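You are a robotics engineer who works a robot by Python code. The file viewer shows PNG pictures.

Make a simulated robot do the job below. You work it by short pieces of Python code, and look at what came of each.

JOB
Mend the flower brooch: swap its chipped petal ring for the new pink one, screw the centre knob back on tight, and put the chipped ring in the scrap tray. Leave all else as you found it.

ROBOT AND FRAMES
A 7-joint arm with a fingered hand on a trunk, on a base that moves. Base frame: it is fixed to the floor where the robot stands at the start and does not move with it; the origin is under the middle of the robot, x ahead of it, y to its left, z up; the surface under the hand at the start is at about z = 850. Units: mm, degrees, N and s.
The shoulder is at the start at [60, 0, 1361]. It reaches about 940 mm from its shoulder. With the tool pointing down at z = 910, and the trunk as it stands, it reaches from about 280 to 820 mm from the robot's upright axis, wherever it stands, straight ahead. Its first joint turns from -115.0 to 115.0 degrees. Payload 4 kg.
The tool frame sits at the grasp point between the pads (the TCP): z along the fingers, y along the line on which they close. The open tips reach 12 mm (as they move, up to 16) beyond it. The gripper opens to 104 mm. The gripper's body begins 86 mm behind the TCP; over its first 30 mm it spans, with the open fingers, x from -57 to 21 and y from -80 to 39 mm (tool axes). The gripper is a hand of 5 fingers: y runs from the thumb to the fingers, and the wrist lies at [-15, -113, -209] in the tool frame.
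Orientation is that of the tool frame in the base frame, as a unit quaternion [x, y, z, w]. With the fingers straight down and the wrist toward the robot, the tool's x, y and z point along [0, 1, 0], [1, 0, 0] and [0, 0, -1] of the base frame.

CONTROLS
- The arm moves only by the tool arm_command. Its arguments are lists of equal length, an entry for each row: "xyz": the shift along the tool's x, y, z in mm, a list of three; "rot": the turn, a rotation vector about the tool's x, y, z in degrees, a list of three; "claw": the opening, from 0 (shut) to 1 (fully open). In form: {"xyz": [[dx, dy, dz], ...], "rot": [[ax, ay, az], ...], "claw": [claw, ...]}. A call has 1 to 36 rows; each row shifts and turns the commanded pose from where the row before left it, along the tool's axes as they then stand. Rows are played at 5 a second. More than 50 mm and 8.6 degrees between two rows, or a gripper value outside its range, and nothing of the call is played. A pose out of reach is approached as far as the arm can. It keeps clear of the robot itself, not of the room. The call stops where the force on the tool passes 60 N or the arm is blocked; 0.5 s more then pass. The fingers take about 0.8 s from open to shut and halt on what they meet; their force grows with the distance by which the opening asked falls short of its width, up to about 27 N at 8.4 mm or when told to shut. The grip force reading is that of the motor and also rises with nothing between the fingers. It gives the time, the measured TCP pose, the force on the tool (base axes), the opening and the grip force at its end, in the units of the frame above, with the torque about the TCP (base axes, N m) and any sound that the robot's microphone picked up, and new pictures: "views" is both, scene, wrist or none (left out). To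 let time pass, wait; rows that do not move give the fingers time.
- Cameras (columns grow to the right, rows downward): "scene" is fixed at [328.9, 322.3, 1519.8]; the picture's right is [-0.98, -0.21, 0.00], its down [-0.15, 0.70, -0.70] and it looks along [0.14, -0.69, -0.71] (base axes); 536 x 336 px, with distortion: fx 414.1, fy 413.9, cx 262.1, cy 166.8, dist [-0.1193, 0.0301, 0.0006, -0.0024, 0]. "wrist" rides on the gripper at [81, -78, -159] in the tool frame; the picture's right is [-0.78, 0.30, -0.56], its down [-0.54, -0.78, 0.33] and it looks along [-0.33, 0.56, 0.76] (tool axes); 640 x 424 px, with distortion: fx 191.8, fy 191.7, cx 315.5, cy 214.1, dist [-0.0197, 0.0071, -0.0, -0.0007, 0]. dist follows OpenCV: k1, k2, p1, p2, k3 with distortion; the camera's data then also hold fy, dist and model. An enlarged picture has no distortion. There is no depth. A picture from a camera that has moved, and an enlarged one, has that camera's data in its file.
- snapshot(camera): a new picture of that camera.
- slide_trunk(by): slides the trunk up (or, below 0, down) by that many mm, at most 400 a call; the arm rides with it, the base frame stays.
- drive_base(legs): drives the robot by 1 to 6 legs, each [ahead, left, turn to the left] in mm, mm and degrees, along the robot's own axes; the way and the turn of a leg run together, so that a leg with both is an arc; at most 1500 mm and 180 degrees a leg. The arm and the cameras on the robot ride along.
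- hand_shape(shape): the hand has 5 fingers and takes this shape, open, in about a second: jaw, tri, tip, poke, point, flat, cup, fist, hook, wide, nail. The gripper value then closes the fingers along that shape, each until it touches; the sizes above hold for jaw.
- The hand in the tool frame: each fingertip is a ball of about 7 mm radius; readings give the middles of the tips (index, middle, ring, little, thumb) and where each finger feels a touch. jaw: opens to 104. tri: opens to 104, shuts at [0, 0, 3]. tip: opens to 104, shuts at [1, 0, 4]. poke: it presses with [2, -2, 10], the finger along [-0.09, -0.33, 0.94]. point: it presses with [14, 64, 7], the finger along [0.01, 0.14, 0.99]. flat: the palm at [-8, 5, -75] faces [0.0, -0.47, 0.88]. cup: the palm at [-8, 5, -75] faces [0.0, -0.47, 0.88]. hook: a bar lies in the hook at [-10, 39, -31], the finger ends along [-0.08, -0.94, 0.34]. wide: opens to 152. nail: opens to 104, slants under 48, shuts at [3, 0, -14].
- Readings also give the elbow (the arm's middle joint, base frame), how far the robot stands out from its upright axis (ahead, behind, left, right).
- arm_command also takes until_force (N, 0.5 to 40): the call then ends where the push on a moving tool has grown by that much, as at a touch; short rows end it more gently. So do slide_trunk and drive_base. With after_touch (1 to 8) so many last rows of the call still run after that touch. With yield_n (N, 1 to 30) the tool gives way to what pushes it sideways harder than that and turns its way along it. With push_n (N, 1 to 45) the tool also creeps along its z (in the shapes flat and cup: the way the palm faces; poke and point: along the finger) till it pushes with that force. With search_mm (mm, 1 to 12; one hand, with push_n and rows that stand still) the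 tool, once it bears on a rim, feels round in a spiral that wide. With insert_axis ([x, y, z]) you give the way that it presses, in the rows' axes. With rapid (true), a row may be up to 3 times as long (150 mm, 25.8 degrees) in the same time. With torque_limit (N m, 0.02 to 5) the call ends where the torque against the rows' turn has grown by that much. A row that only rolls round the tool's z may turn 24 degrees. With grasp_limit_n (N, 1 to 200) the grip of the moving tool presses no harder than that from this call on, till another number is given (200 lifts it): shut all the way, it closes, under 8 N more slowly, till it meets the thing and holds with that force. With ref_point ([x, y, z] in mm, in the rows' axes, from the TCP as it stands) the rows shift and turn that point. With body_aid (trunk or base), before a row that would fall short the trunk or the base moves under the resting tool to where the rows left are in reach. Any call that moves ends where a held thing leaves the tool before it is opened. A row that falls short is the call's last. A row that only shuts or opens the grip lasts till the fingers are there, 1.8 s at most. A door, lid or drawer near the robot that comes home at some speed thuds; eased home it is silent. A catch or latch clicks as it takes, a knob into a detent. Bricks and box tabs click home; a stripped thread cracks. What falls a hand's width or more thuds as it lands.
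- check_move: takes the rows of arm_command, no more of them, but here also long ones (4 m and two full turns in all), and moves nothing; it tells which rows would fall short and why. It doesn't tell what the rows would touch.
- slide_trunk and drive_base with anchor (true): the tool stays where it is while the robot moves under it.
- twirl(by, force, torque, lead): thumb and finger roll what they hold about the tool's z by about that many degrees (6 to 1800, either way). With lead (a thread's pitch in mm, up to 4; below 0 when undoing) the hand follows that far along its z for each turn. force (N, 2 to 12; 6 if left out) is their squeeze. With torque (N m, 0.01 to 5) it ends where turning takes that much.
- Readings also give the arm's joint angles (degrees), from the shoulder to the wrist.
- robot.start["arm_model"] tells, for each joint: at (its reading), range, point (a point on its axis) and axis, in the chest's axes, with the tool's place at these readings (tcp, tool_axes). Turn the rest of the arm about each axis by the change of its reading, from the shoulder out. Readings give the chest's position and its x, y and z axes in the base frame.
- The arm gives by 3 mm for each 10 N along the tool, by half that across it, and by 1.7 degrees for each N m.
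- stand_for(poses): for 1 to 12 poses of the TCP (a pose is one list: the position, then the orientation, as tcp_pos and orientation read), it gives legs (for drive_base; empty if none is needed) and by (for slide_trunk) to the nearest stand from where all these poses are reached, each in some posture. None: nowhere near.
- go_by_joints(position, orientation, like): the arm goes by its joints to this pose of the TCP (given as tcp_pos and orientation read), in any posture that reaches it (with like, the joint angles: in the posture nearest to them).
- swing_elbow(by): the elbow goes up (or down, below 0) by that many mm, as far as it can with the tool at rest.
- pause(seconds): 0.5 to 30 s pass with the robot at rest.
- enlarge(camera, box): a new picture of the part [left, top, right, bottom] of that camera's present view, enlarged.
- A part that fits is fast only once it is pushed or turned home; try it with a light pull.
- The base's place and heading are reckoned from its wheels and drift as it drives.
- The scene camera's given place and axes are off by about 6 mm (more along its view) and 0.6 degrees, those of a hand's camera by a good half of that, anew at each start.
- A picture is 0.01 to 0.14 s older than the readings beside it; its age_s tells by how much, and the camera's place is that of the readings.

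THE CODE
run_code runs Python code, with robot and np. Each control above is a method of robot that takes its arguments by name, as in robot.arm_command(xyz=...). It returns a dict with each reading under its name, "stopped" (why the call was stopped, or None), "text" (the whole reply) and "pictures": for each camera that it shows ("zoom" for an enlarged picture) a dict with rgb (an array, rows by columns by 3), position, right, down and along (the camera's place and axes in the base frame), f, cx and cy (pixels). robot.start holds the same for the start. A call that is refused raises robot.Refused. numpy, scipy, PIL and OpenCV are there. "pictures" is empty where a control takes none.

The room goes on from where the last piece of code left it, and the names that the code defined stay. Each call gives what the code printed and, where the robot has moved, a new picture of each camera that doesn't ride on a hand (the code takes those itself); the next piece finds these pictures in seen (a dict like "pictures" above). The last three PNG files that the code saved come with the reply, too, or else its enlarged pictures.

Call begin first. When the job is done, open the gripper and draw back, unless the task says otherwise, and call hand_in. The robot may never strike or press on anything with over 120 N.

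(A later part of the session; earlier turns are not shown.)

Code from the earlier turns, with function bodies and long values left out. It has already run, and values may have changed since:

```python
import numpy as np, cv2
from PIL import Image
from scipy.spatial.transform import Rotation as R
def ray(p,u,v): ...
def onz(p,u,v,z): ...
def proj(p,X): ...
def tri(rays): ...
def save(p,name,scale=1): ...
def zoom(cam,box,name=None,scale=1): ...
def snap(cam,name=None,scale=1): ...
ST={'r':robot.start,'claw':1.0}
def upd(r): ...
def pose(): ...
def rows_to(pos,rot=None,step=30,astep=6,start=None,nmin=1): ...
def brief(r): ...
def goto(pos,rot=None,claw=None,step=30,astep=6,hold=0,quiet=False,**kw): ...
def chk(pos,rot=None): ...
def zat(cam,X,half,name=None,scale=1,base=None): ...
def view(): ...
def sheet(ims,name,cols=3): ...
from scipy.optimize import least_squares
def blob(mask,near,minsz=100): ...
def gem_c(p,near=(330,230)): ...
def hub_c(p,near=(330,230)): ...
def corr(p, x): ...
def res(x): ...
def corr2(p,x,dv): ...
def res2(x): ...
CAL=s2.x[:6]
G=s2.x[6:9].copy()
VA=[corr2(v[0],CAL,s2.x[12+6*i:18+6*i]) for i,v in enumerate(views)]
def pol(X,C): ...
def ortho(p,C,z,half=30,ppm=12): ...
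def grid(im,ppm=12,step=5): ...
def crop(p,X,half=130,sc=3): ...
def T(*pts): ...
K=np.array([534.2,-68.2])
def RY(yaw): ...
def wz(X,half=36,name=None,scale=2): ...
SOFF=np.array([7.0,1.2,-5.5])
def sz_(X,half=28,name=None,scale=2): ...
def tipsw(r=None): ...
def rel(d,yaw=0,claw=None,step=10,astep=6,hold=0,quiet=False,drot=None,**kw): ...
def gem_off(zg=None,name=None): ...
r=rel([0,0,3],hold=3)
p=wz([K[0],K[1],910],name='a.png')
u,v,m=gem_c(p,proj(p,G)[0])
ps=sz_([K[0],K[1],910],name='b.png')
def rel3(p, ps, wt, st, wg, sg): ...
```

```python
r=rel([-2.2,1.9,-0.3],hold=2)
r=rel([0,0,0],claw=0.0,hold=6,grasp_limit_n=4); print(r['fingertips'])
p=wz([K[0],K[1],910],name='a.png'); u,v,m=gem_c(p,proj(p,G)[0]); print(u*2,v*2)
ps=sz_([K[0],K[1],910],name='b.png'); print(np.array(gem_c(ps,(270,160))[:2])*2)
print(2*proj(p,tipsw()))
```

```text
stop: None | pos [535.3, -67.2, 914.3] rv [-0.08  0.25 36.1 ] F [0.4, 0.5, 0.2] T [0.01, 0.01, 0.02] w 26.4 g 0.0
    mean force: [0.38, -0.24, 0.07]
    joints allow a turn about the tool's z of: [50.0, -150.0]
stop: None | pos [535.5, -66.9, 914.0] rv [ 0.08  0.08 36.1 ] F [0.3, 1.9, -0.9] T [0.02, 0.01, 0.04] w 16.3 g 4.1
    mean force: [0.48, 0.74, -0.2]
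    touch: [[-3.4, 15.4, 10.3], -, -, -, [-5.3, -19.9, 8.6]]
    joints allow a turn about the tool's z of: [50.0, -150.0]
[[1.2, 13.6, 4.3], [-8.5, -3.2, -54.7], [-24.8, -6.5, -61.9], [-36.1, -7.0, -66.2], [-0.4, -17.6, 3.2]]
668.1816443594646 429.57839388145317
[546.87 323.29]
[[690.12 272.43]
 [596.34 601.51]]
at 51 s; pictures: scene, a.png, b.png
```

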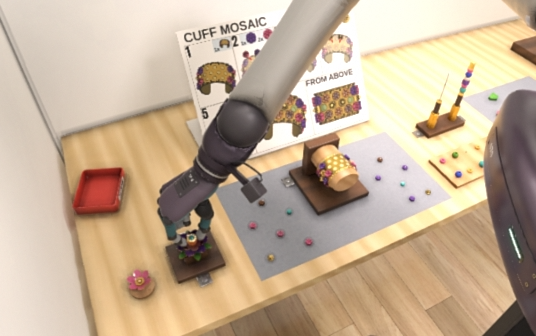

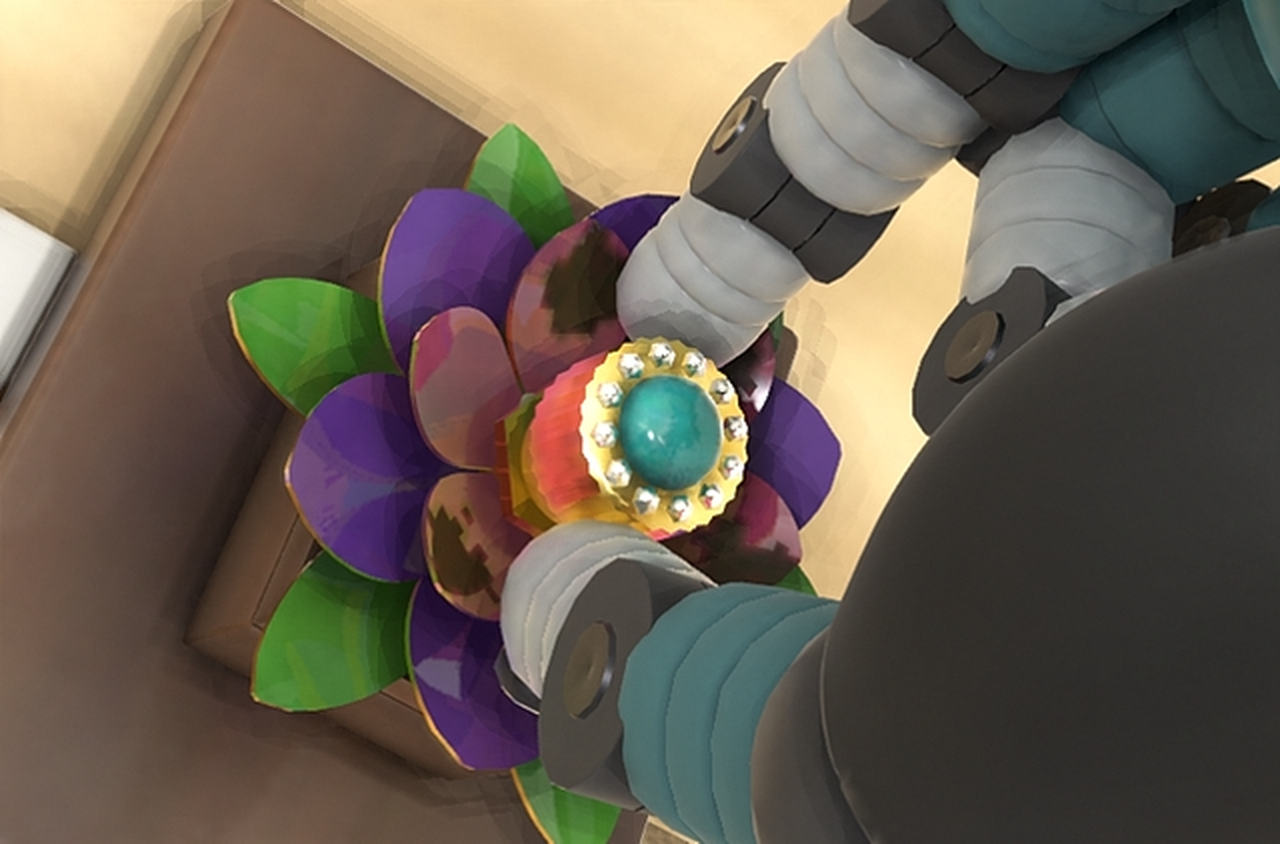

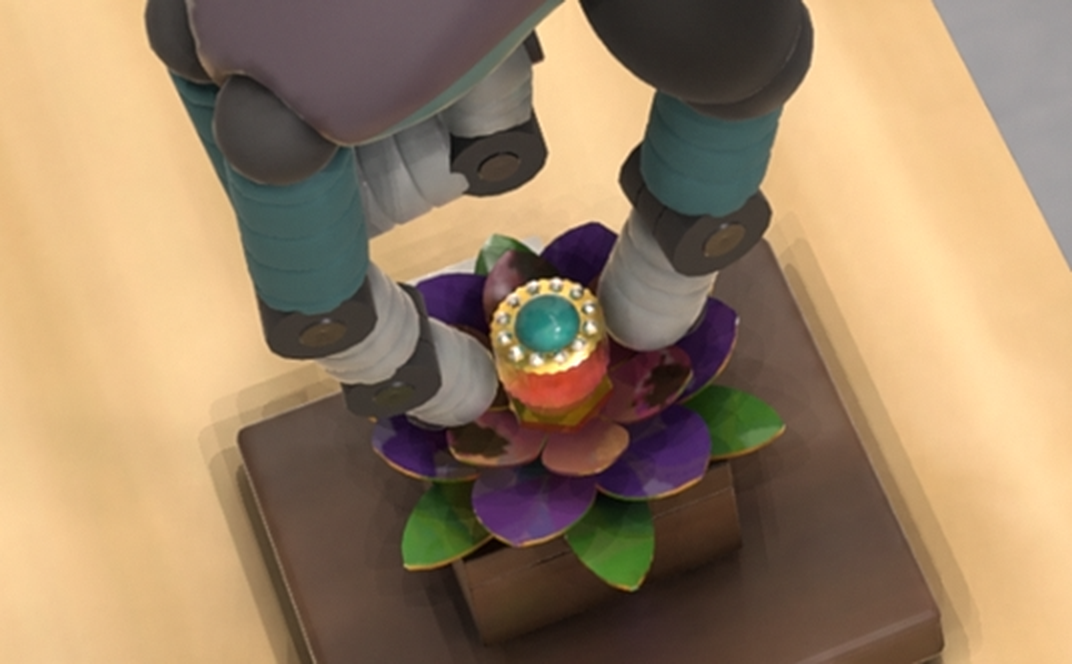

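```python
r=rel([0,0,0],claw=0.25,hold=3)
r=rel([0,0,25],hold=1)
ps2=sz_([K[0],K[1],910]); print(np.array(gem_c(ps2,(270,160))[:2])*2)
sz_([K[0],K[1],885],name='b.png')
r=goto([534,-68,980],RY(36))
```

```text
stop: None | pos [535.2, -67.2, 914.6] rv [-0.08  0.25 36.1 ] F [0.6, -0.1, -0.1] T [0.0, -0.01, 0.01] w 27.3 g 0.1
    mean force: [0.0, 0.23, -0.31]
    joints allow a turn about the tool's z of: [50.0, -150.0]
stop: None | pos [534.9, -67.6, 938.3] rv [-0.08  0.08 36.1 ] F [0.5, -0.2, -0.3] T [-0.02, 0.0, 0.0] w 27.3 g 0.1
    joints allow a turn about the tool's z of: [80.0, -160.0]
[540.87 324.51]
stop: None | pos [533.9, -67.8, 979.8] rv [ 0.08  0.08 36.1 ] F [-0.3, -0.2, -0.6] T [0.03, -0.02, 0.02] w 27.3 g 0.1
    joints allow a turn about the tool's z of: [130.0, -160.0]
at 54 s; pictures: scene, b.png
```

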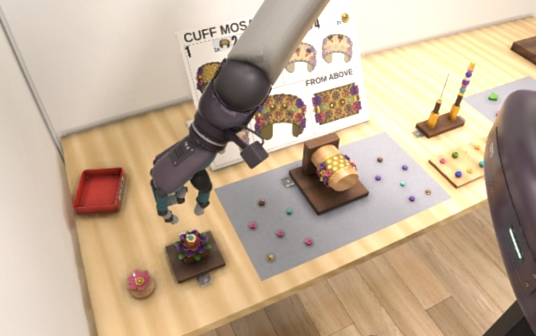

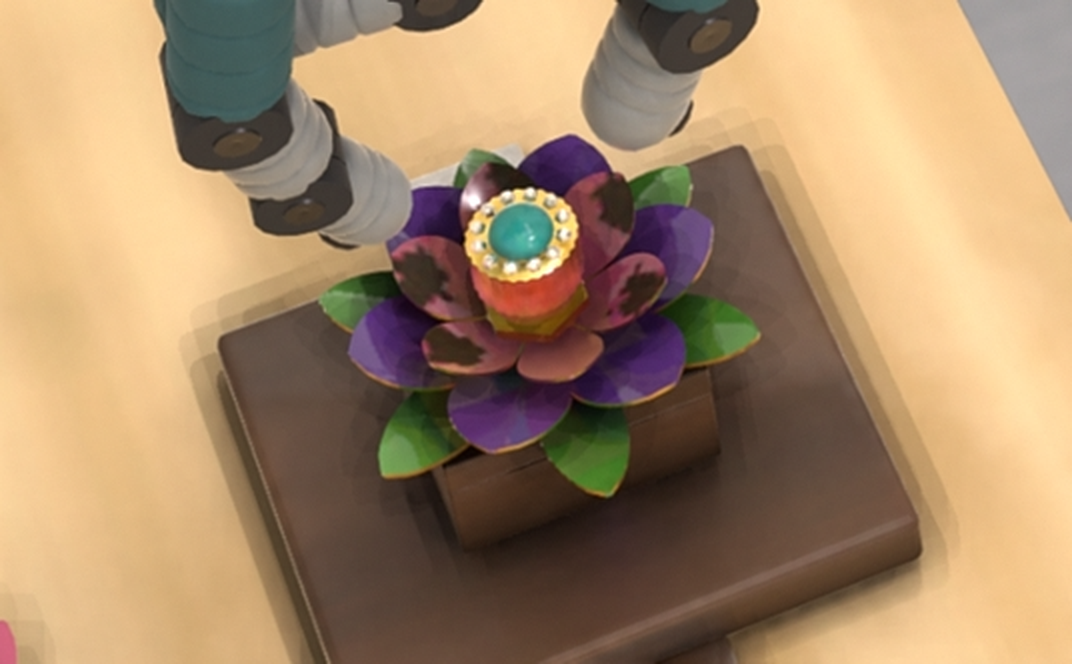

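```python
def RT(yaw,tilt):
    q=RY(yaw); d=q.apply([81,-78,0]); d[2]=0; d/=np.linalg.norm(d)
    ax=np.cross([0,0,1],d)
    return R.from_rotvec(ax*tilt,degrees=True)*q
for yaw in (36,60,80):
    q=RT(yaw,45); pos=np.array([540,-68,955.])
    print(yaw,'cam',pos+q.apply([81,-78,-159]),'wrist',pos+q.apply([-15,-113,-209])); chk(pos,q)
```

```text
36 cam [351.02 -34.4  987.92] wrist [ 331.38 -124.15 1055.  ]
every row is in reach
fingertips at the last pose, as now bent (base frame): [[555.0, -55.0, 962.0], [507.0, -70.0, 992.0], [507.0, -84.0, 1004.0], [505.0, -93.0, 1013.0], [529.0, -81.0, 943.0]]
60 cam [ 353.69 -114.17  987.92] wrist [ 372.26 -204.15 1055.  ]
every row is in reach
fingertips at the last pose, as now bent (base frame): [[548.0, -51.0, 962.0], [511.0, -83.0, 992.0], [516.0, -96.0, 1004.0], [518.0, -105.0, 1013.0], [535.0, -84.0, 943.0]]
80 cam [ 380.72 -175.11  987.92] wrist [ 428.94 -253.31 1055.  ]
every row is in reach
fingertips at the last pose, as now bent (base frame): [[542.0, -49.0, 962.0], [518.0, -92.0, 992.0], [528.0, -103.0, 1004.0], [532.0, -110.0, 1013.0], [541.0, -85.0, 943.0]]
at 54 s; pictures: scene
```

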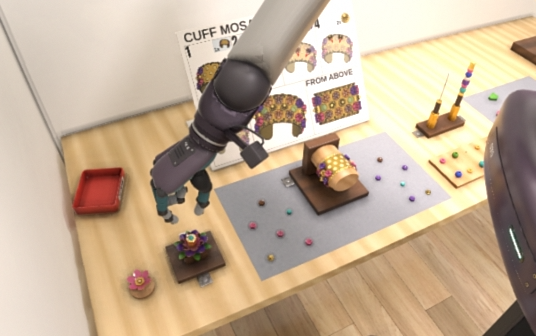

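```python
r=goto([550,-68,975],RT(40,30),astep=5,until_force=6); print(r['elbow'],r['joint angles'])
r=goto([565,-68,950],RT(40,55),astep=5,until_force=6); print(r['elbow'],r['joint angles'])
upd(robot.pause(seconds=0.5))
pside=wz([534.5,-67.5,890],name='a.png'); print(pside['position'])
snap('wrist','b.png');
```

```text
stop: None | pos [550.3, -67.6, 976.1] rv [-13.55 -27.43  38.96] F [-0.3, 0.2, -0.3] T [0.01, 0.01, 0.01] w 27.3 g 0.0
    joints allow a turn about the tool's z of: [0.0, -320.0]
[117.5, -330.3, 1260.4] [80.4, 107.8, 59.0, 105.5, 2.9, -12.6, -139.3]
stop: None | pos [563.7, -66.7, 949.0] rv [-24.28 -50.19  37.07] F [0.1, -0.1, 0.9] T [-0.05, 0.0, -0.01] w 27.3 g 0.0
    joints allow a turn about the tool's z of: [0.0, -330.0]
[132.6, -313.8, 1228.8] [77.1, 113.3, 45.2, 94.9, -89.8, -35.6, -63.2]
[370.24 -47.28 949.48]
at 60 s; pictures: scene, a.png, b.png
```

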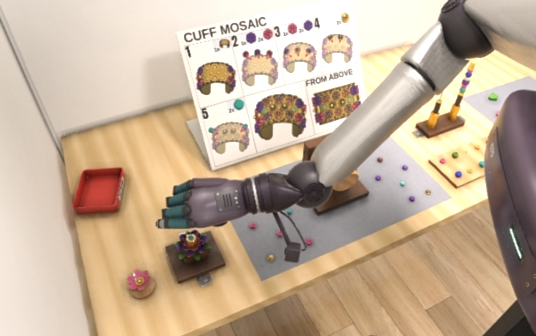

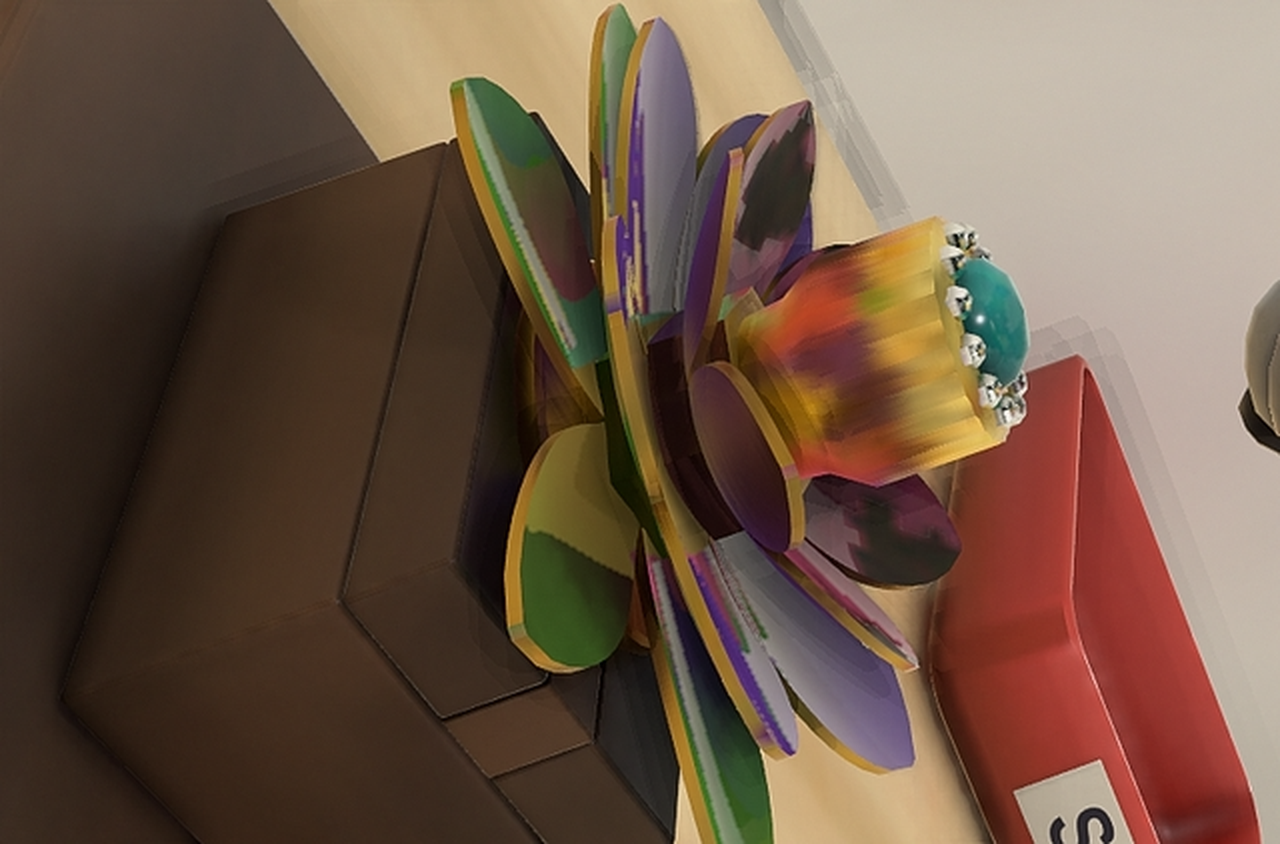

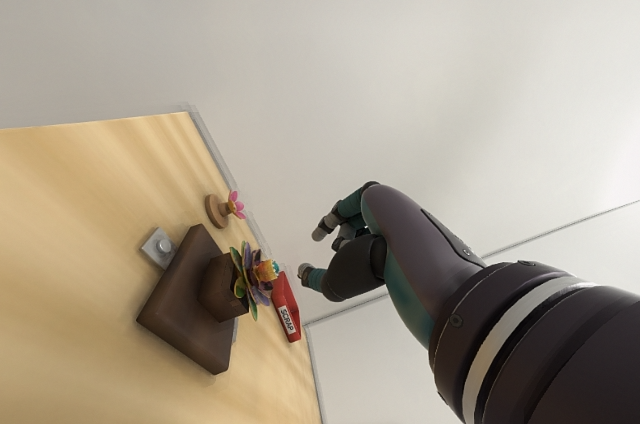

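```python
def look(p,X,half=30,n=600):
    X=np.array(X,float); a=X-p['position']; D=np.linalg.norm(a); a/=D
    rt=np.cross(a,[0,0,1]); rt/=np.linalg.norm(rt); dn=np.cross(a,rt)
    f=n/2/half*D; c=(n-1)/2
    uu,vv=np.meshgrid((np.arange(n)-c)/f,(np.arange(n)-c)/f)
    d=uu[...,None]*rt+vv[...,None]*dn+a
    z=d@p['along']; u=p['f']*(d@p['right'])/z+p['cx']; v=p.get('fy',p['f'])*(d@p['down'])/z+p['cy']
    return dict(rgb=cv2.remap(p['rgb'],u.astype(np.float32),v.astype(np.float32),cv2.INTER_CUBIC),position=p['position'],right=rt,down=dn,along=a,f=f,cx=c,cy=c)
pside2=wz([608,11,868],half=36)
pside=wz([534.5,-67.5,895],half=44)
LS=look(pside,[534.5,-67.5,895],30,750); LS2=look(pside2,[608,11,868],30,750)
sheet([LS['rgb'],LS2['rgb']],'a.png',2)
r=goto([550,-68,975],RT(40,30),astep=5,until_force=6); print(r['joint angles'])
r=goto([534.5,-67,960],RY(36),astep=5,until_force=6); print(r['joint angles'])
```

```text
stop: None | pos [550.8, -68.2, 975.7] rv [-13.55 -27.78  39.16] F [0.2, -0.6, 0.1] T [0.01, -0.03, -0.04] w 27.3 g 0.1
    joints allow a turn about the tool's z of: [50.0, -320.0]
[69.8, 93.3, 47.3, 105.6, -45.5, -20.0, -75.6]
stop: None | pos [534.3, -66.8, 957.8] rv [-0.08 -0.08 36.  ] F [-0.7, -0.4, -0.2] T [-0.02, 0.03, 0.01] w 27.3 g 0.0
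    joints allow a turn about the tool's z of: [360.0, -160.0]
[51.2, 76.7, 37.8, 97.9, -18.8, 0.9, -60.9]
at 64 s; pictures: scene, a.png
```

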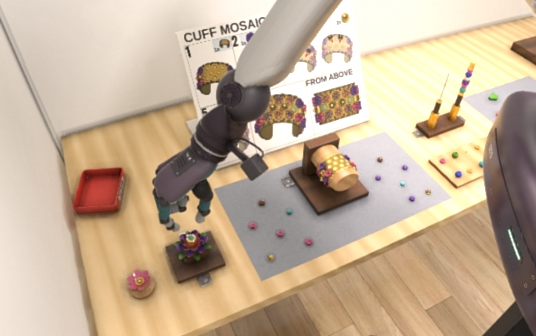

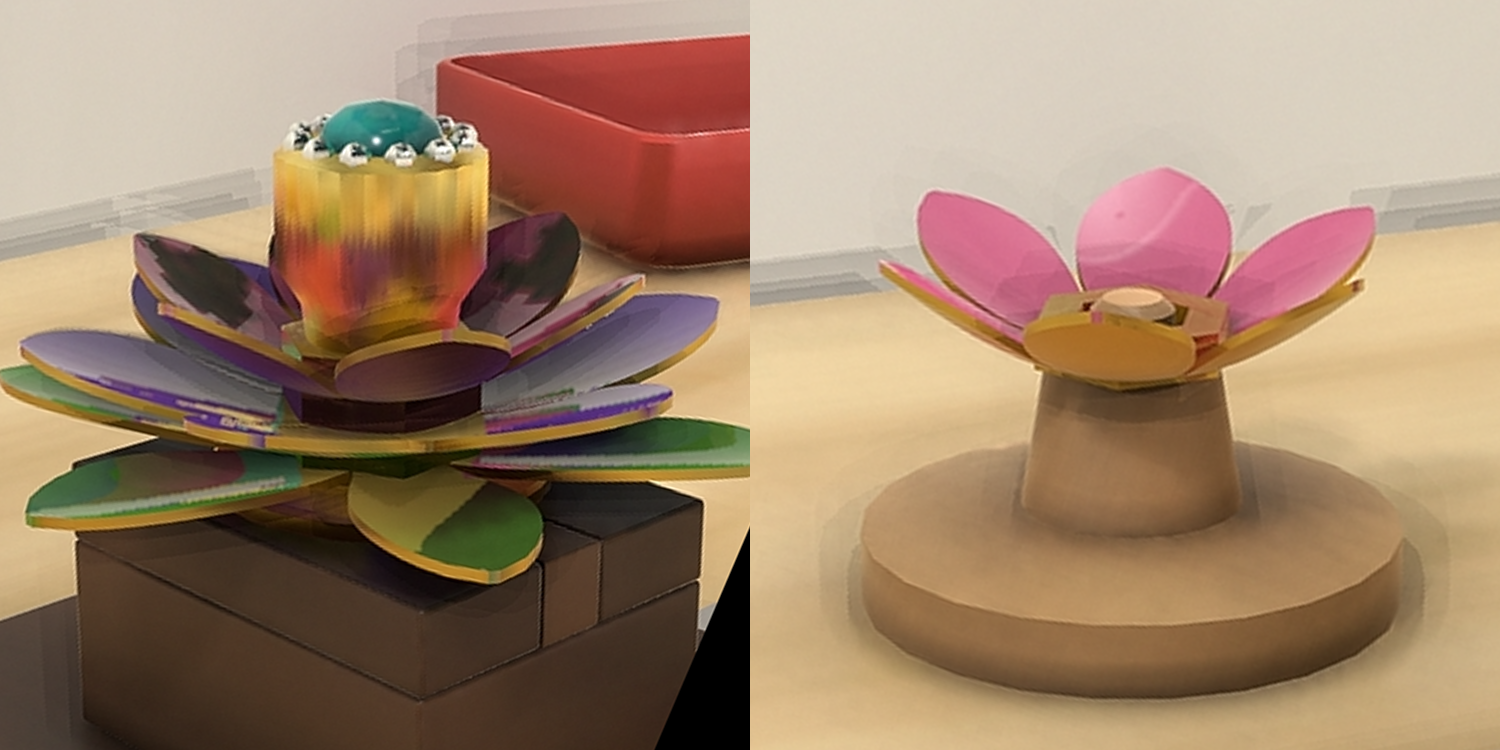

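```python
r=upd(robot.slide_trunk(by=-130,anchor=True)); brief(r); print(r['joint angles'],r['elbow'],r['chest position'])
r=goto([535,-67,935],RY(36),step=10,hold=2); print(r['joint angles'],r['elbow'])
```

```text
stop: None | pos [533.4, -66.4, 958.7] rv [-0.08 -0.08 36.  ] F [0.0, -0.3, 0.1] T [0.0, 0.02, 0.01] w 27.3 g 0.0
[54.8, 57.8, 44.2, 106.1, -12.8, 9.5, -56.3] [233.2, -241.2, 1425.6] [2.3, -0.4, 1238.1]
stop: None | pos [535.7, -68.8, 934.6] rv [ 0.   0.  35.9] F [0.3, -0.5, 0.3] T [0.02, -0.02, 0.0] w 27.3 g 0.0
    mean force: [0.27, -0.19, -0.05]
    joints allow a turn about the tool's z of: [360.0, -170.0]
[53.9, 61.4, 42.6, 104.7, -13.9, 7.8, -57.2] [239.3, -249.0, 1407.0]
at 68 s; pictures: scene
```

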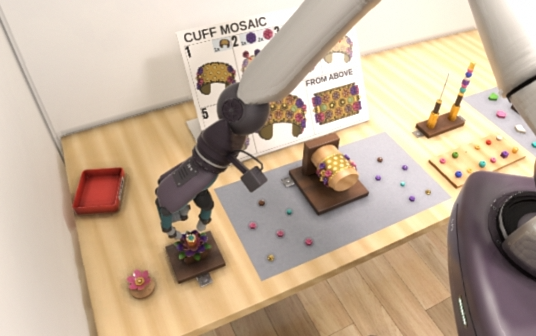

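```python
r=upd(robot.swing_elbow(by=-110)); brief(r); print(r['joint angles'],r['elbow'])
r=rel([0,0,-8],hold=2); print(r['joint angles'],r['elbow'])
p=wz([K[0],K[1],910]); u,v,m=gem_c(p,proj(p,G)[0]); print(onz(p,u,v,913.2), tipsw().mean(0))
```

```text
stop: None | pos [536.0, -68.5, 934.7] rv [ 0.16  0.16 36.  ] F [0.0, -1.1, 0.5] T [-0.05, 0.02, 0.04] w 27.3 g 0.0
[67.6, 79.1, 64.7, 104.6, -81.4, 26.2, -5.2] [191.3, -317.0, 1302.2]
stop: None | pos [535.6, -67.4, 927.2] rv [ 0.    0.16 36.  ] F [-0.4, 0.4, -0.3] T [0.0, -0.04, 0.02] w 27.3 g 0.1
    mean force: [0.2, -0.14, -0.3]
    joints allow a turn about the tool's z of: [0.0, -170.0]
[67.5, 80.2, 64.3, 104.3, -82.9, 26.0, -4.7] [189.6, -318.4, 1295.5]
[535.41 -67.11 913.2 ] [535.51 -67.89 923.55]
at 71 s; pictures: scene, 134_zoom.png
```

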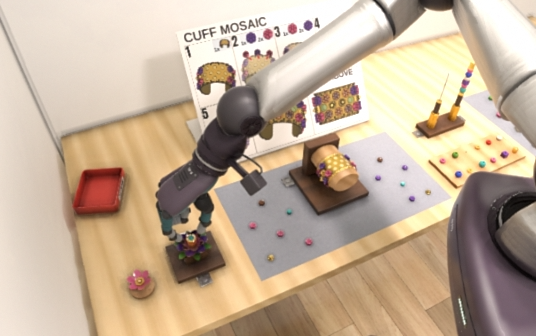

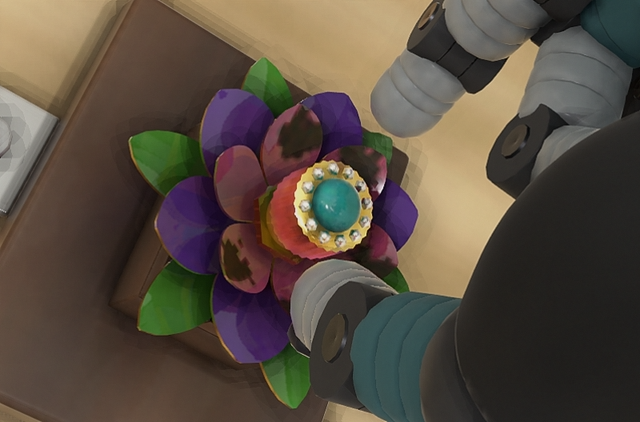

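```python
# fold the small fingertip offset into the camera calibration
rt=np.array([-0.78,0.30,-0.56]); dn=np.array([-0.54,-0.78,0.33])
CAL0=CAL.copy(); CAL=CAL0.copy(); CAL[:3]-=(0.5*rt+3.2*dn)*190/1150
MID=np.array([0.2,-0.5,3.6])
def mid():
    p,q=pose(); return p+q.apply(MID)
def gem_off(zg=913.2,name=None,C=None):
    C=K if C is None else C
    p=wz([C[0],C[1],zg-3],name=name); u,v,m=gem_c(p,proj(p,[C[0],C[1],zg])[0]); X=onz(p,u,v,zg)
    print('gem',X,'mid',mid(),'gem-mid',X-mid()); return X-mid()
K=np.array([535,-67.])
d=gem_off()
rel([d[0],d[1],918-ST['r']['tcp_pos'][2]],hold=2,step=3)
d=gem_off()
rel([d[0]*.8,d[1]*.8,-4],hold=2,step=2)
d=gem_off()
```

```text
gem [535.5  -66.61 913.2 ] mid [535.07 -67.54 923.6 ] gem-mid [  0.43   0.93 -10.4 ]
stop: None | pos [535.6, -67.5, 917.5] rv [ 0.    0.16 36.  ] F [0.1, -0.1, 0.3] T [-0.02, 0.0, 0.0] w 27.3 g 0.0
    mean force: [-0.02, -0.1, 0.11]
    joints allow a turn about the tool's z of: [0.0, -170.0]
gem [534.18 -67.05 913.2 ] mid [535.07 -67.64 913.9 ] gem-mid [-0.88  0.59 -0.7 ]
stop: None | pos [535.5, -66.9, 912.0] rv [ 0.    0.16 36.  ] F [-0.6, -0.1, -0.6] T [0.02, 0.0, 0.0] w 27.3 g 0.0
    mean force: [-0.1, 0.31, -0.14]
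    joints allow a turn about the tool's z of: [0.0, 0.0]
gem [533.51 -68.1  913.2 ] mid [534.97 -67.04 908.4 ] gem-mid [-1.45 -1.07  4.8 ]
at 73 s; pictures: scene, 137_zoom.png, 140_zoom.png, 143_zoom.png
```

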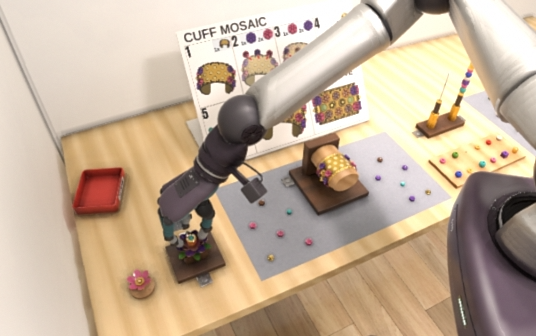

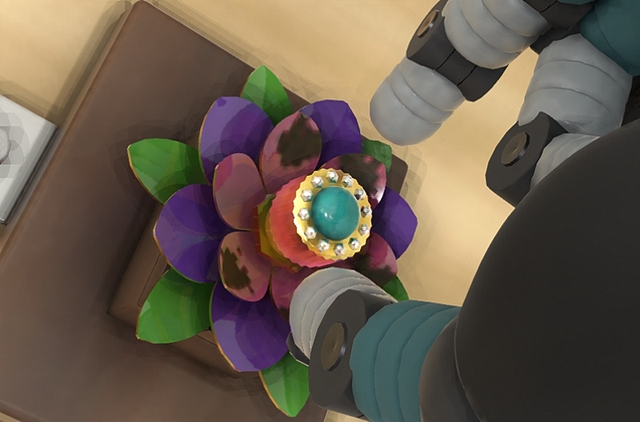

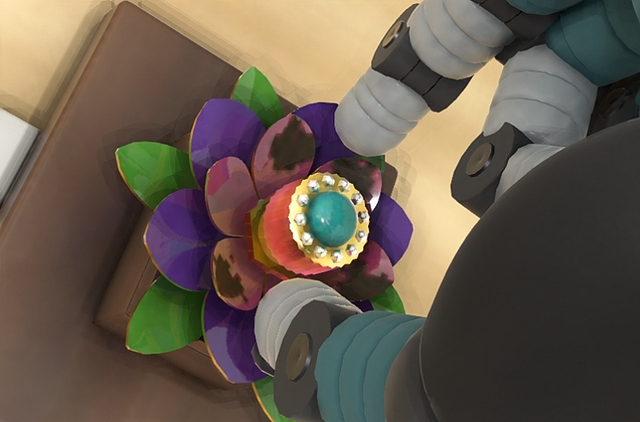

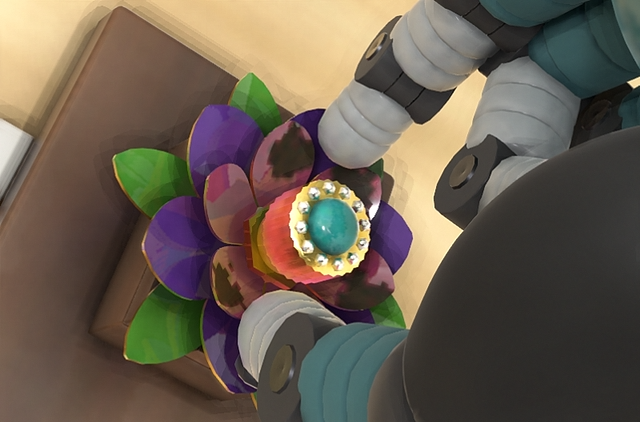

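```python
rel([0,0,28],hold=2)
REF=wz([520,-75,875],half=75,name='a.png'); print(REF['f'],REF['position'])
```

```text
stop: None | pos [535.7, -65.8, 940.9] rv [ 0.    0.16 36.  ] F [0.3, -0.4, -1.1] T [0.0, -0.03, -0.02] w 27.3 g 0.1
    mean force: [-0.27, 0.15, 0.08]
    joints allow a turn about the tool's z of: [0.0, -170.0]
533.6 [ 424.15  -45.72 1100.93]
at 74 s; pictures: scene, a.png
```

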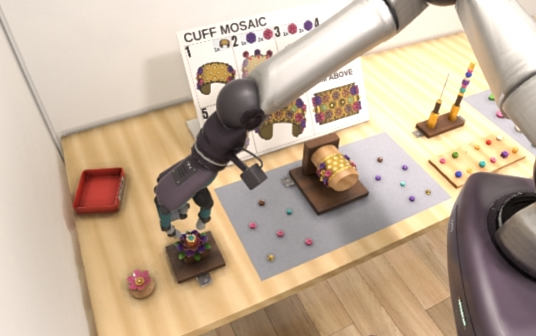

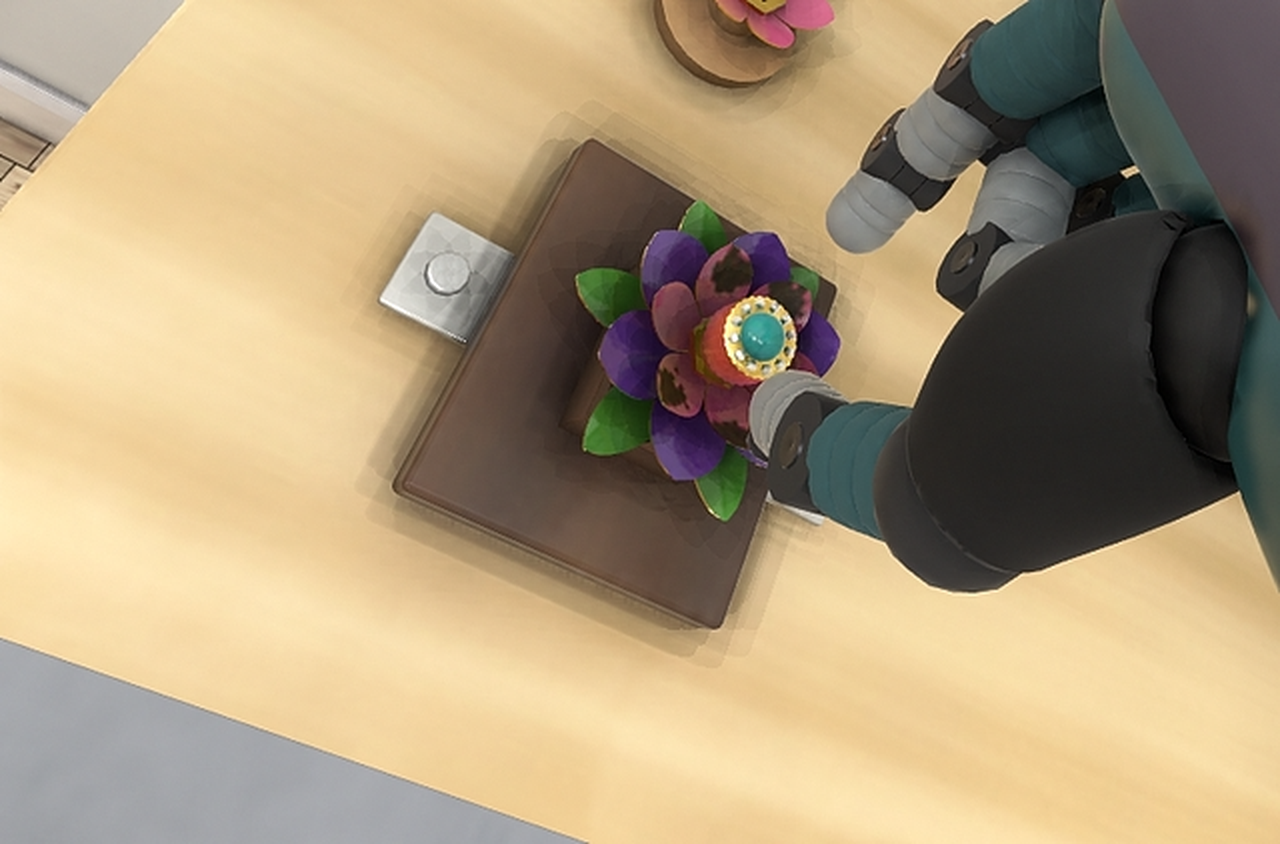

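```python
print('leaf',tri([ray(VA[0],350/2,537/2),ray(VA[5],54,318),ray(VA[1],135,291),ray(VA[6],1416-1280,737-422)]))
print('tab',tri([ray(VA[0],879/2,379/2),ray(VA[5],1196-640,555-422),ray(VA[1],427,195)]))
print('board',tri([ray(VA[0],738/2,180/2),ray(VA[5],1087-640,426-422),ray(VA[1],348,78)]))
FE=[((590,140),859),((397,488),855),((720,628),856),((434,212),852),((378,301),852),((448,272),855),
    ((575,278),888),((697,199),888),((584,447),888),((725,521),888),((598,354),896),((660,230),896),((677,480),896)]
FX=[onz(REF,u/2,v/2,z) for (u,v),z in FE]
def feat(im):
    l=cv2.cvtColor(im,cv2.COLOR_RGB2LAB).astype(np.float32); l[...,0]*=0.6; return cv2.GaussianBlur(l,(0,0),1.0)
def locate(p,ref=None,fx=None,verbose=False):
    ref=REF if ref is None else ref; fx=FX if fx is None else fx
    ppm=6; ob=[]
    for X in fx:
        a=feat(ortho(ref,X,X[2],4,ppm)); b=feat(ortho(p,X,X[2],9,ppm))
        c=cv2.matchTemplate(b,a,cv2.TM_CCOEFF_NORMED); iy,ix=np.unravel_index(c.argmax(),c.shape)
        if c.max()<0.85 or min(ix,iy)==0 or ix==c.shape[1]-1 or iy==c.shape[0]-1: continue
        sx=0.5*(c[iy,ix-1]-c[iy,ix+1])/(c[iy,ix-1]-2*c[iy,ix]+c[iy,ix+1]); sy=0.5*(c[iy-1,ix]-c[iy+1,ix])/(c[iy-1,ix]-2*c[iy,ix]+c[iy+1,ix])
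        c0=(c.shape[0]-1)/2
        Y=X+np.array([-(iy+sy-c0)/ppm,-(ix+sx-c0)/ppm,0]); ob.append((X,proj(p,Y)[0]))
    tcp=p['tcp']
    def mv(x):
        D=R.from_rotvec(x[3:],degrees=True); o=dict(p); o['position']=tcp+x[:3]+D.apply(p['position']-tcp)
        for k in ('right','down','along'): o[k]=D.apply(p[k])
        o['tcp']=tcp+x[:3]; o['q']=(D*R.from_quat(p['q'])).as_quat(); return o
    Xs=np.array([o[0] for o in ob]); U=np.array([o[1] for o in ob])
    def f(x): return np.r_[((proj(mv(x),Xs)-U)*220/p['f']/0.1).ravel(),x[:3]/3,x[3:]/0.25]
    s=least_squares(f,np.zeros(6),loss='soft_l1')
    if verbose: print(len(ob),'feat, corr',s.x,'rms',np.sqrt(np.mean(s.fun[:-6]**2))*0.1)
    return mv(s.x),s.x
LOG=[]
def where(verbose=True):
    p=wz([520,-75,875],half=80); o,x=locate(p,verbose=verbose); LOG.append(x)
    if verbose: print('tcp true',o['tcp'],'read',p['tcp'])
    return o,x
def fixp(p,x):
    tcp=p['tcp']; D=R.from_rotvec(x[3:],degrees=True); o=dict(p); o['position']=tcp+x[:3]+D.apply(p['position']-tcp)
    for k in ('right','down','along'): o[k]=D.apply(p[k])
    o['tcp']=tcp+x[:3]; o['q']=(D*R.from_quat(p['q'])).as_quat(); return o
o,x=where()
GR=[]
for d in ([0,0,-6],[0,0,-6],[1,0,0],[0,1,0],[-1,0,0],[0,-1,0],[0,0,-6]):
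    rel(d,hold=2,quiet=True); o,x=where()
    p=fixp(wz([535,-67,910]),x); u,v,m=gem_c(p,proj(p,[535,-67,913])[0]); GR.append(ray(p,u,v)); print(d,'gem',onz(p,u,v,913.2))
print(np.mean(LOG,0),np.std(LOG,0))
Image.fromarray(o['rgb']).save('a.png')
```

```text
leaf (array([513.6 , -40.64, 889.33]), [0.09893656169076978, 0.32341135301890467, 0.2840242054389342, 0.528872338122465])
tab (array([ 580.84, -112.43,  847.34]), [0.3228213038367254, 0.18880148328662427, 0.17442979378449777])
board (array([592.88, -73.26, 859.13]), [0.16840425269495546, 0.02041469775432814, 0.1654869788850938])
13 feat, corr [-0.04 -0.06  0.01  0.02 -0.02 -0.01] rms 0.030051389885298836
tcp true [535.66 -65.86 940.91] read [535.7 -65.8 940.9]
13 feat, corr [-0.63 -0.56 -1.44 -0.    0.05 -0.1 ] rms 0.05063882068072426
tcp true [534.47 -66.76 934.26] read [535.1 -66.2 935.7]
[0, 0, -6] gem [533.39 -67.18 913.2 ]
13 feat, corr [-0.37 -0.09 -1.18 -0.09  0.1  -0.02] rms 0.10750742940981446
tcp true [534.13 -66.29 928.92] read [534.5 -66.2 930.1]
[0, 0, -6] gem [533.37 -67.22 913.2 ]
13 feat, corr [-0.37 -0.04  0.68  0.08  0.07 -0.01] rms 0.10076837955546536
tcp true [535.53 -67.84 929.38] read [535.9 -67.8 928.7]
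[1, 0, 0] gem [533.39 -67.28 913.2 ]
13 feat, corr [-0.92  0.48  0.29  0.11  0.05 -0.04] rms 0.09835132696459034
tcp true [533.98 -64.82 930.09] read [534.9 -65.3 929.8]
[0, 1, 0] gem [533.41 -67.25 913.2 ]
13 feat, corr [-0.94  0.5   0.28  0.12  0.04 -0.04] rms 0.09766524778365263
tcp true [533.96 -64.7  930.18] read [534.9 -65.2 929.9]
[-1, 0, 0] gem [533.35 -67.28 913.2 ]
13 feat, corr [-1.03  0.48  0.12  0.01  0.1  -0.07] rms 0.11416669930815354
tcp true [533.57 -65.72 929.92] read [534.6 -66.2 929.8]
[0, -1, 0] gem [533.39 -67.21 913.2 ]
13 feat, corr [-1.12 -0.6  -0.5   0.01  0.12 -0.01] rms 0.17335210125222036
tcp true [534.08 -67.4  923.5 ] read [535.2 -66.8 924. ]
[0, 0, -6] gem [533.41 -67.1  913.2 ]
[-0.68  0.02 -0.22  0.03  0.07 -0.04] [0.36 0.42 0.71 0.06 0.04 0.03]
at 79 s; pictures: scene, a.png
```

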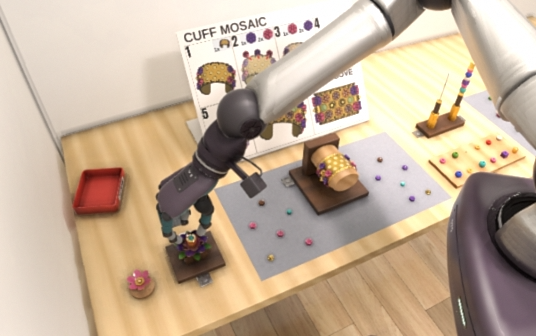

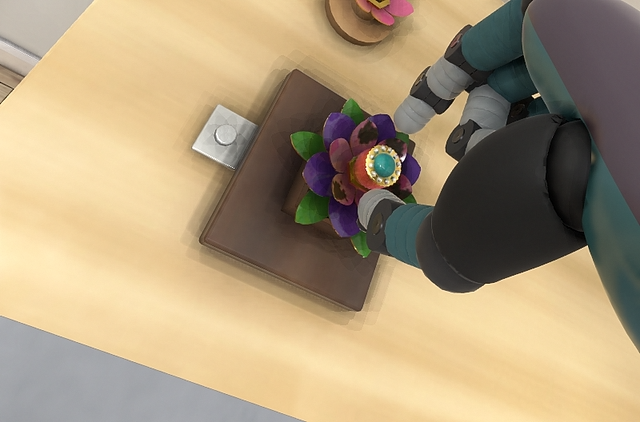

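```python
K=np.array([533.4,-67.25])
def ptool(o,v): return o['tcp']+R.from_quat(o['q']).apply(v)
def align(target,v=MID,tol=0.45,n=14,loc=None,gain=0.8,zt=None):
    loc=loc or where
    for i in range(n+1):
        o,x=loc(False); e=np.array(target[:2])-ptool(o,v)[:2]
        print(i,'err',e,'z',round(ptool(o,v)[2],2))
        if np.linalg.norm(e)<tol or i==n: break
        r=rel([e[0]*gain,e[1]*gain,0 if zt is None else 0.5*(zt-ptool(o,v)[2])],hold=1,quiet=True)
        if r['stopped']: break
    return o,x
o,x=align(K)
r=upd(robot.slide_trunk(by=-4,until_force=2)); brief(r)
o,x=where(); print(ptool(o,MID))
```

```text
0 err [-0.15  0.3 ] z 919.88
stop: None | pos [535.6, -67.3, 919.4] rv [ 0.16  0.16 36.  ] F [0.8, -0.4, 0.5] T [0.01, 0.01, 0.0] w 27.3 g 0.2
12 feat, corr [-1.73 -0.33 -0.71  0.02  0.09  0.04] rms 0.23724895066308718
tcp true [533.87 -67.63 918.69] read [535.6 -67.3 919.4]
[533.33 -67.75 915.09]
at 80 s; pictures: scene, 188_zoom.png, 191_zoom.png
```

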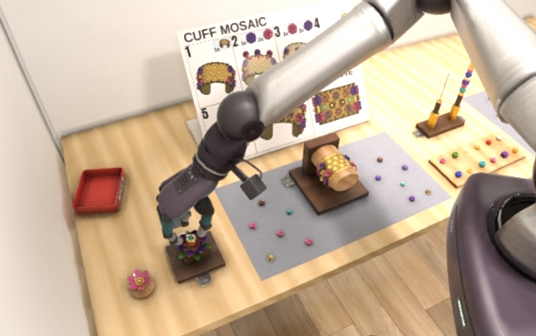

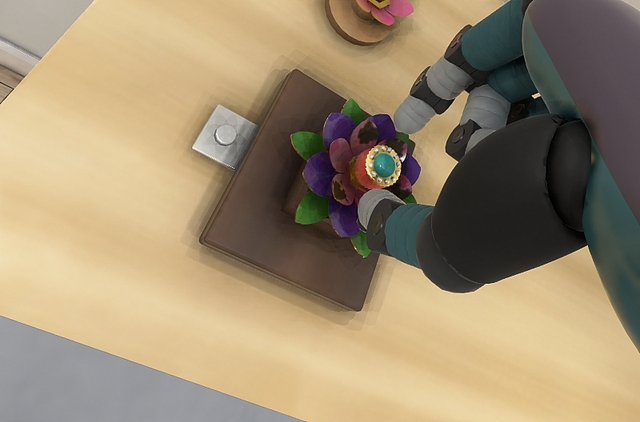

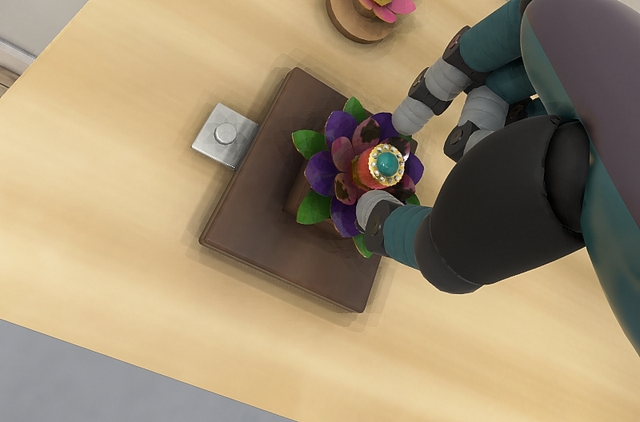

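```python
r=upd(robot.slide_trunk(by=-5,until_force=2)); brief(r)
o,x=where(); print(ptool(o,MID))
def grip(c,lim=None,n=6):
    ST['claw']=c
    kw={} if lim is None else dict(grasp_limit_n=lim)
    r=upd(robot.arm_command(xyz=[[0,0,0]]*n,rot=[[0,0,0]]*n,claw=[c]*n,**kw)); brief(r); print('   tips',r['fingertips'][0],r['fingertips'][4]); return r
grip(0,4)
o,x=where(); print(ptool(o,MID))
p=fixp(wz([K[0],K[1],910],name='a.png'),x); u,v,m=gem_c(p,proj(p,G)[0]); print(onz(p,u,v,913.2))
ps=zoom('scene',SB:=[163,220,222,257],'b.png',2); print(np.array(gem_c(ps,(270,160))[:2])*2)
```

```text
stop: None | pos [534.5, -66.6, 914.3] rv [ 0.    0.16 36.  ] F [0.4, -0.1, -0.3] T [-0.01, -0.01, -0.04] w 27.3 g 0.1
10 feat, corr [-1.69  0.16 -1.    0.15  0.1  -0.07] rms 0.047754928946672756
tcp true [532.81 -66.44 913.3 ] read [534.5 -66.6 914.3]
[532.27 -66.56 909.7 ]
stop: None | pos [534.5, -66.7, 914.5] rv [ 0.    0.16 36.  ] F [-0.2, 0.3, 0.9] T [0.0, 0.03, -0.01] w 14.8 g 3.1
    mean force: [-0.08, -0.06, 0.53]
    touch: [[0.5, 6.9, 4.2], -, -, -, [1.1, -12.3, 5.2]]
    joints allow a turn about the tool's z of: [0.0, -170.0]
   tips [1.0, 13.2, 4.1] [0.1, -16.6, 2.5]
13 feat, corr [-1.25  0.86 -0.93 -0.46  0.5  -0.35] rms 0.44882600857644006
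tcp true [533.25 -65.84 913.57] read [534.5 -66.7 914.5]
[532.69 -66.   909.98]
[533.45 -66.58 913.2 ]
[515.6  315.91]
at 83 s; pictures: scene, a.png, b.png
```

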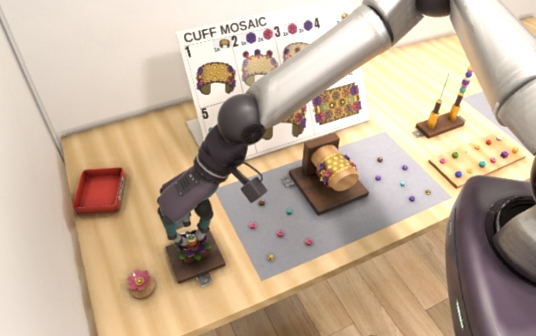

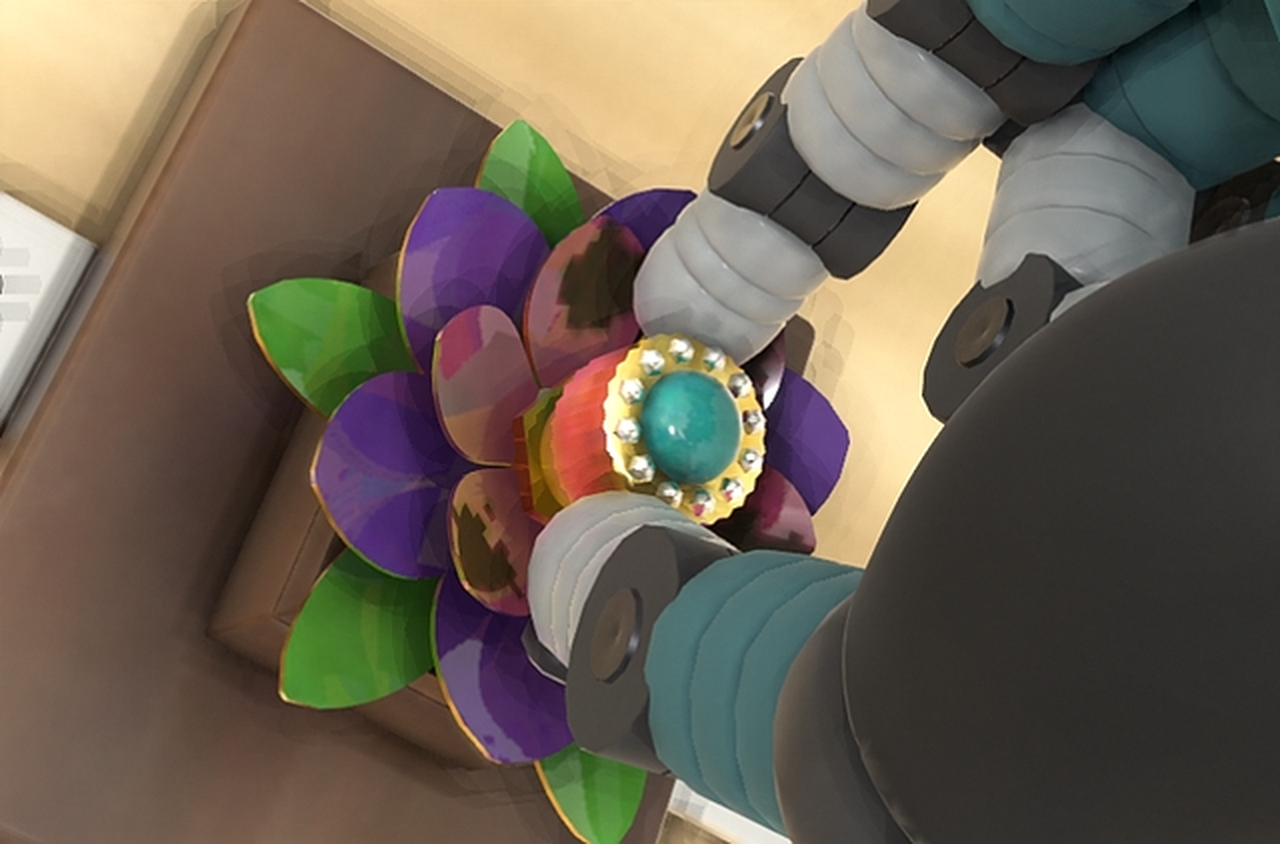

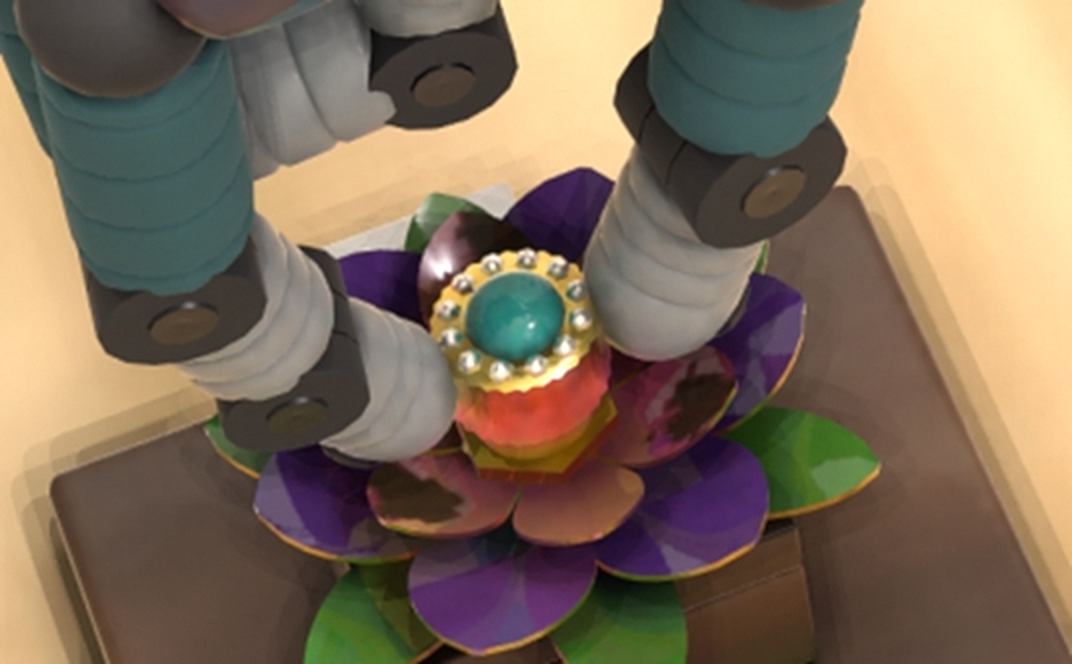

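```python
ps0=ps
r=upd(robot.twirl(by=-45,force=6)); brief(r); print(r['fingertips'])
ST['claw']=r['width']/104
ps=zoom('scene',SB,'b.png',2); print(np.array(gem_c(ps,(270,160))[:2])*2)
p=wz([K[0],K[1],910],name='a.png')
```

```text
stop: None | pos [535.0, -66.9, 914.2] rv [ 0.    0.16 36.  ] F [0.2, 0.1, -0.8] T [-0.02, -0.03, 0.03] w 24.4 g 0.1
    fingers rolled: -44.0
    strokes: 4
[[0.3, 17.5, 4.5], [-7.7, -3.0, -45.2], [-24.7, -6.0, -54.1], [-35.9, -7.5, -61.3], [1.3, -19.9, 3.0]]
[512.08 315.76]
at 92 s; pictures: scene, b.png, a.png
```

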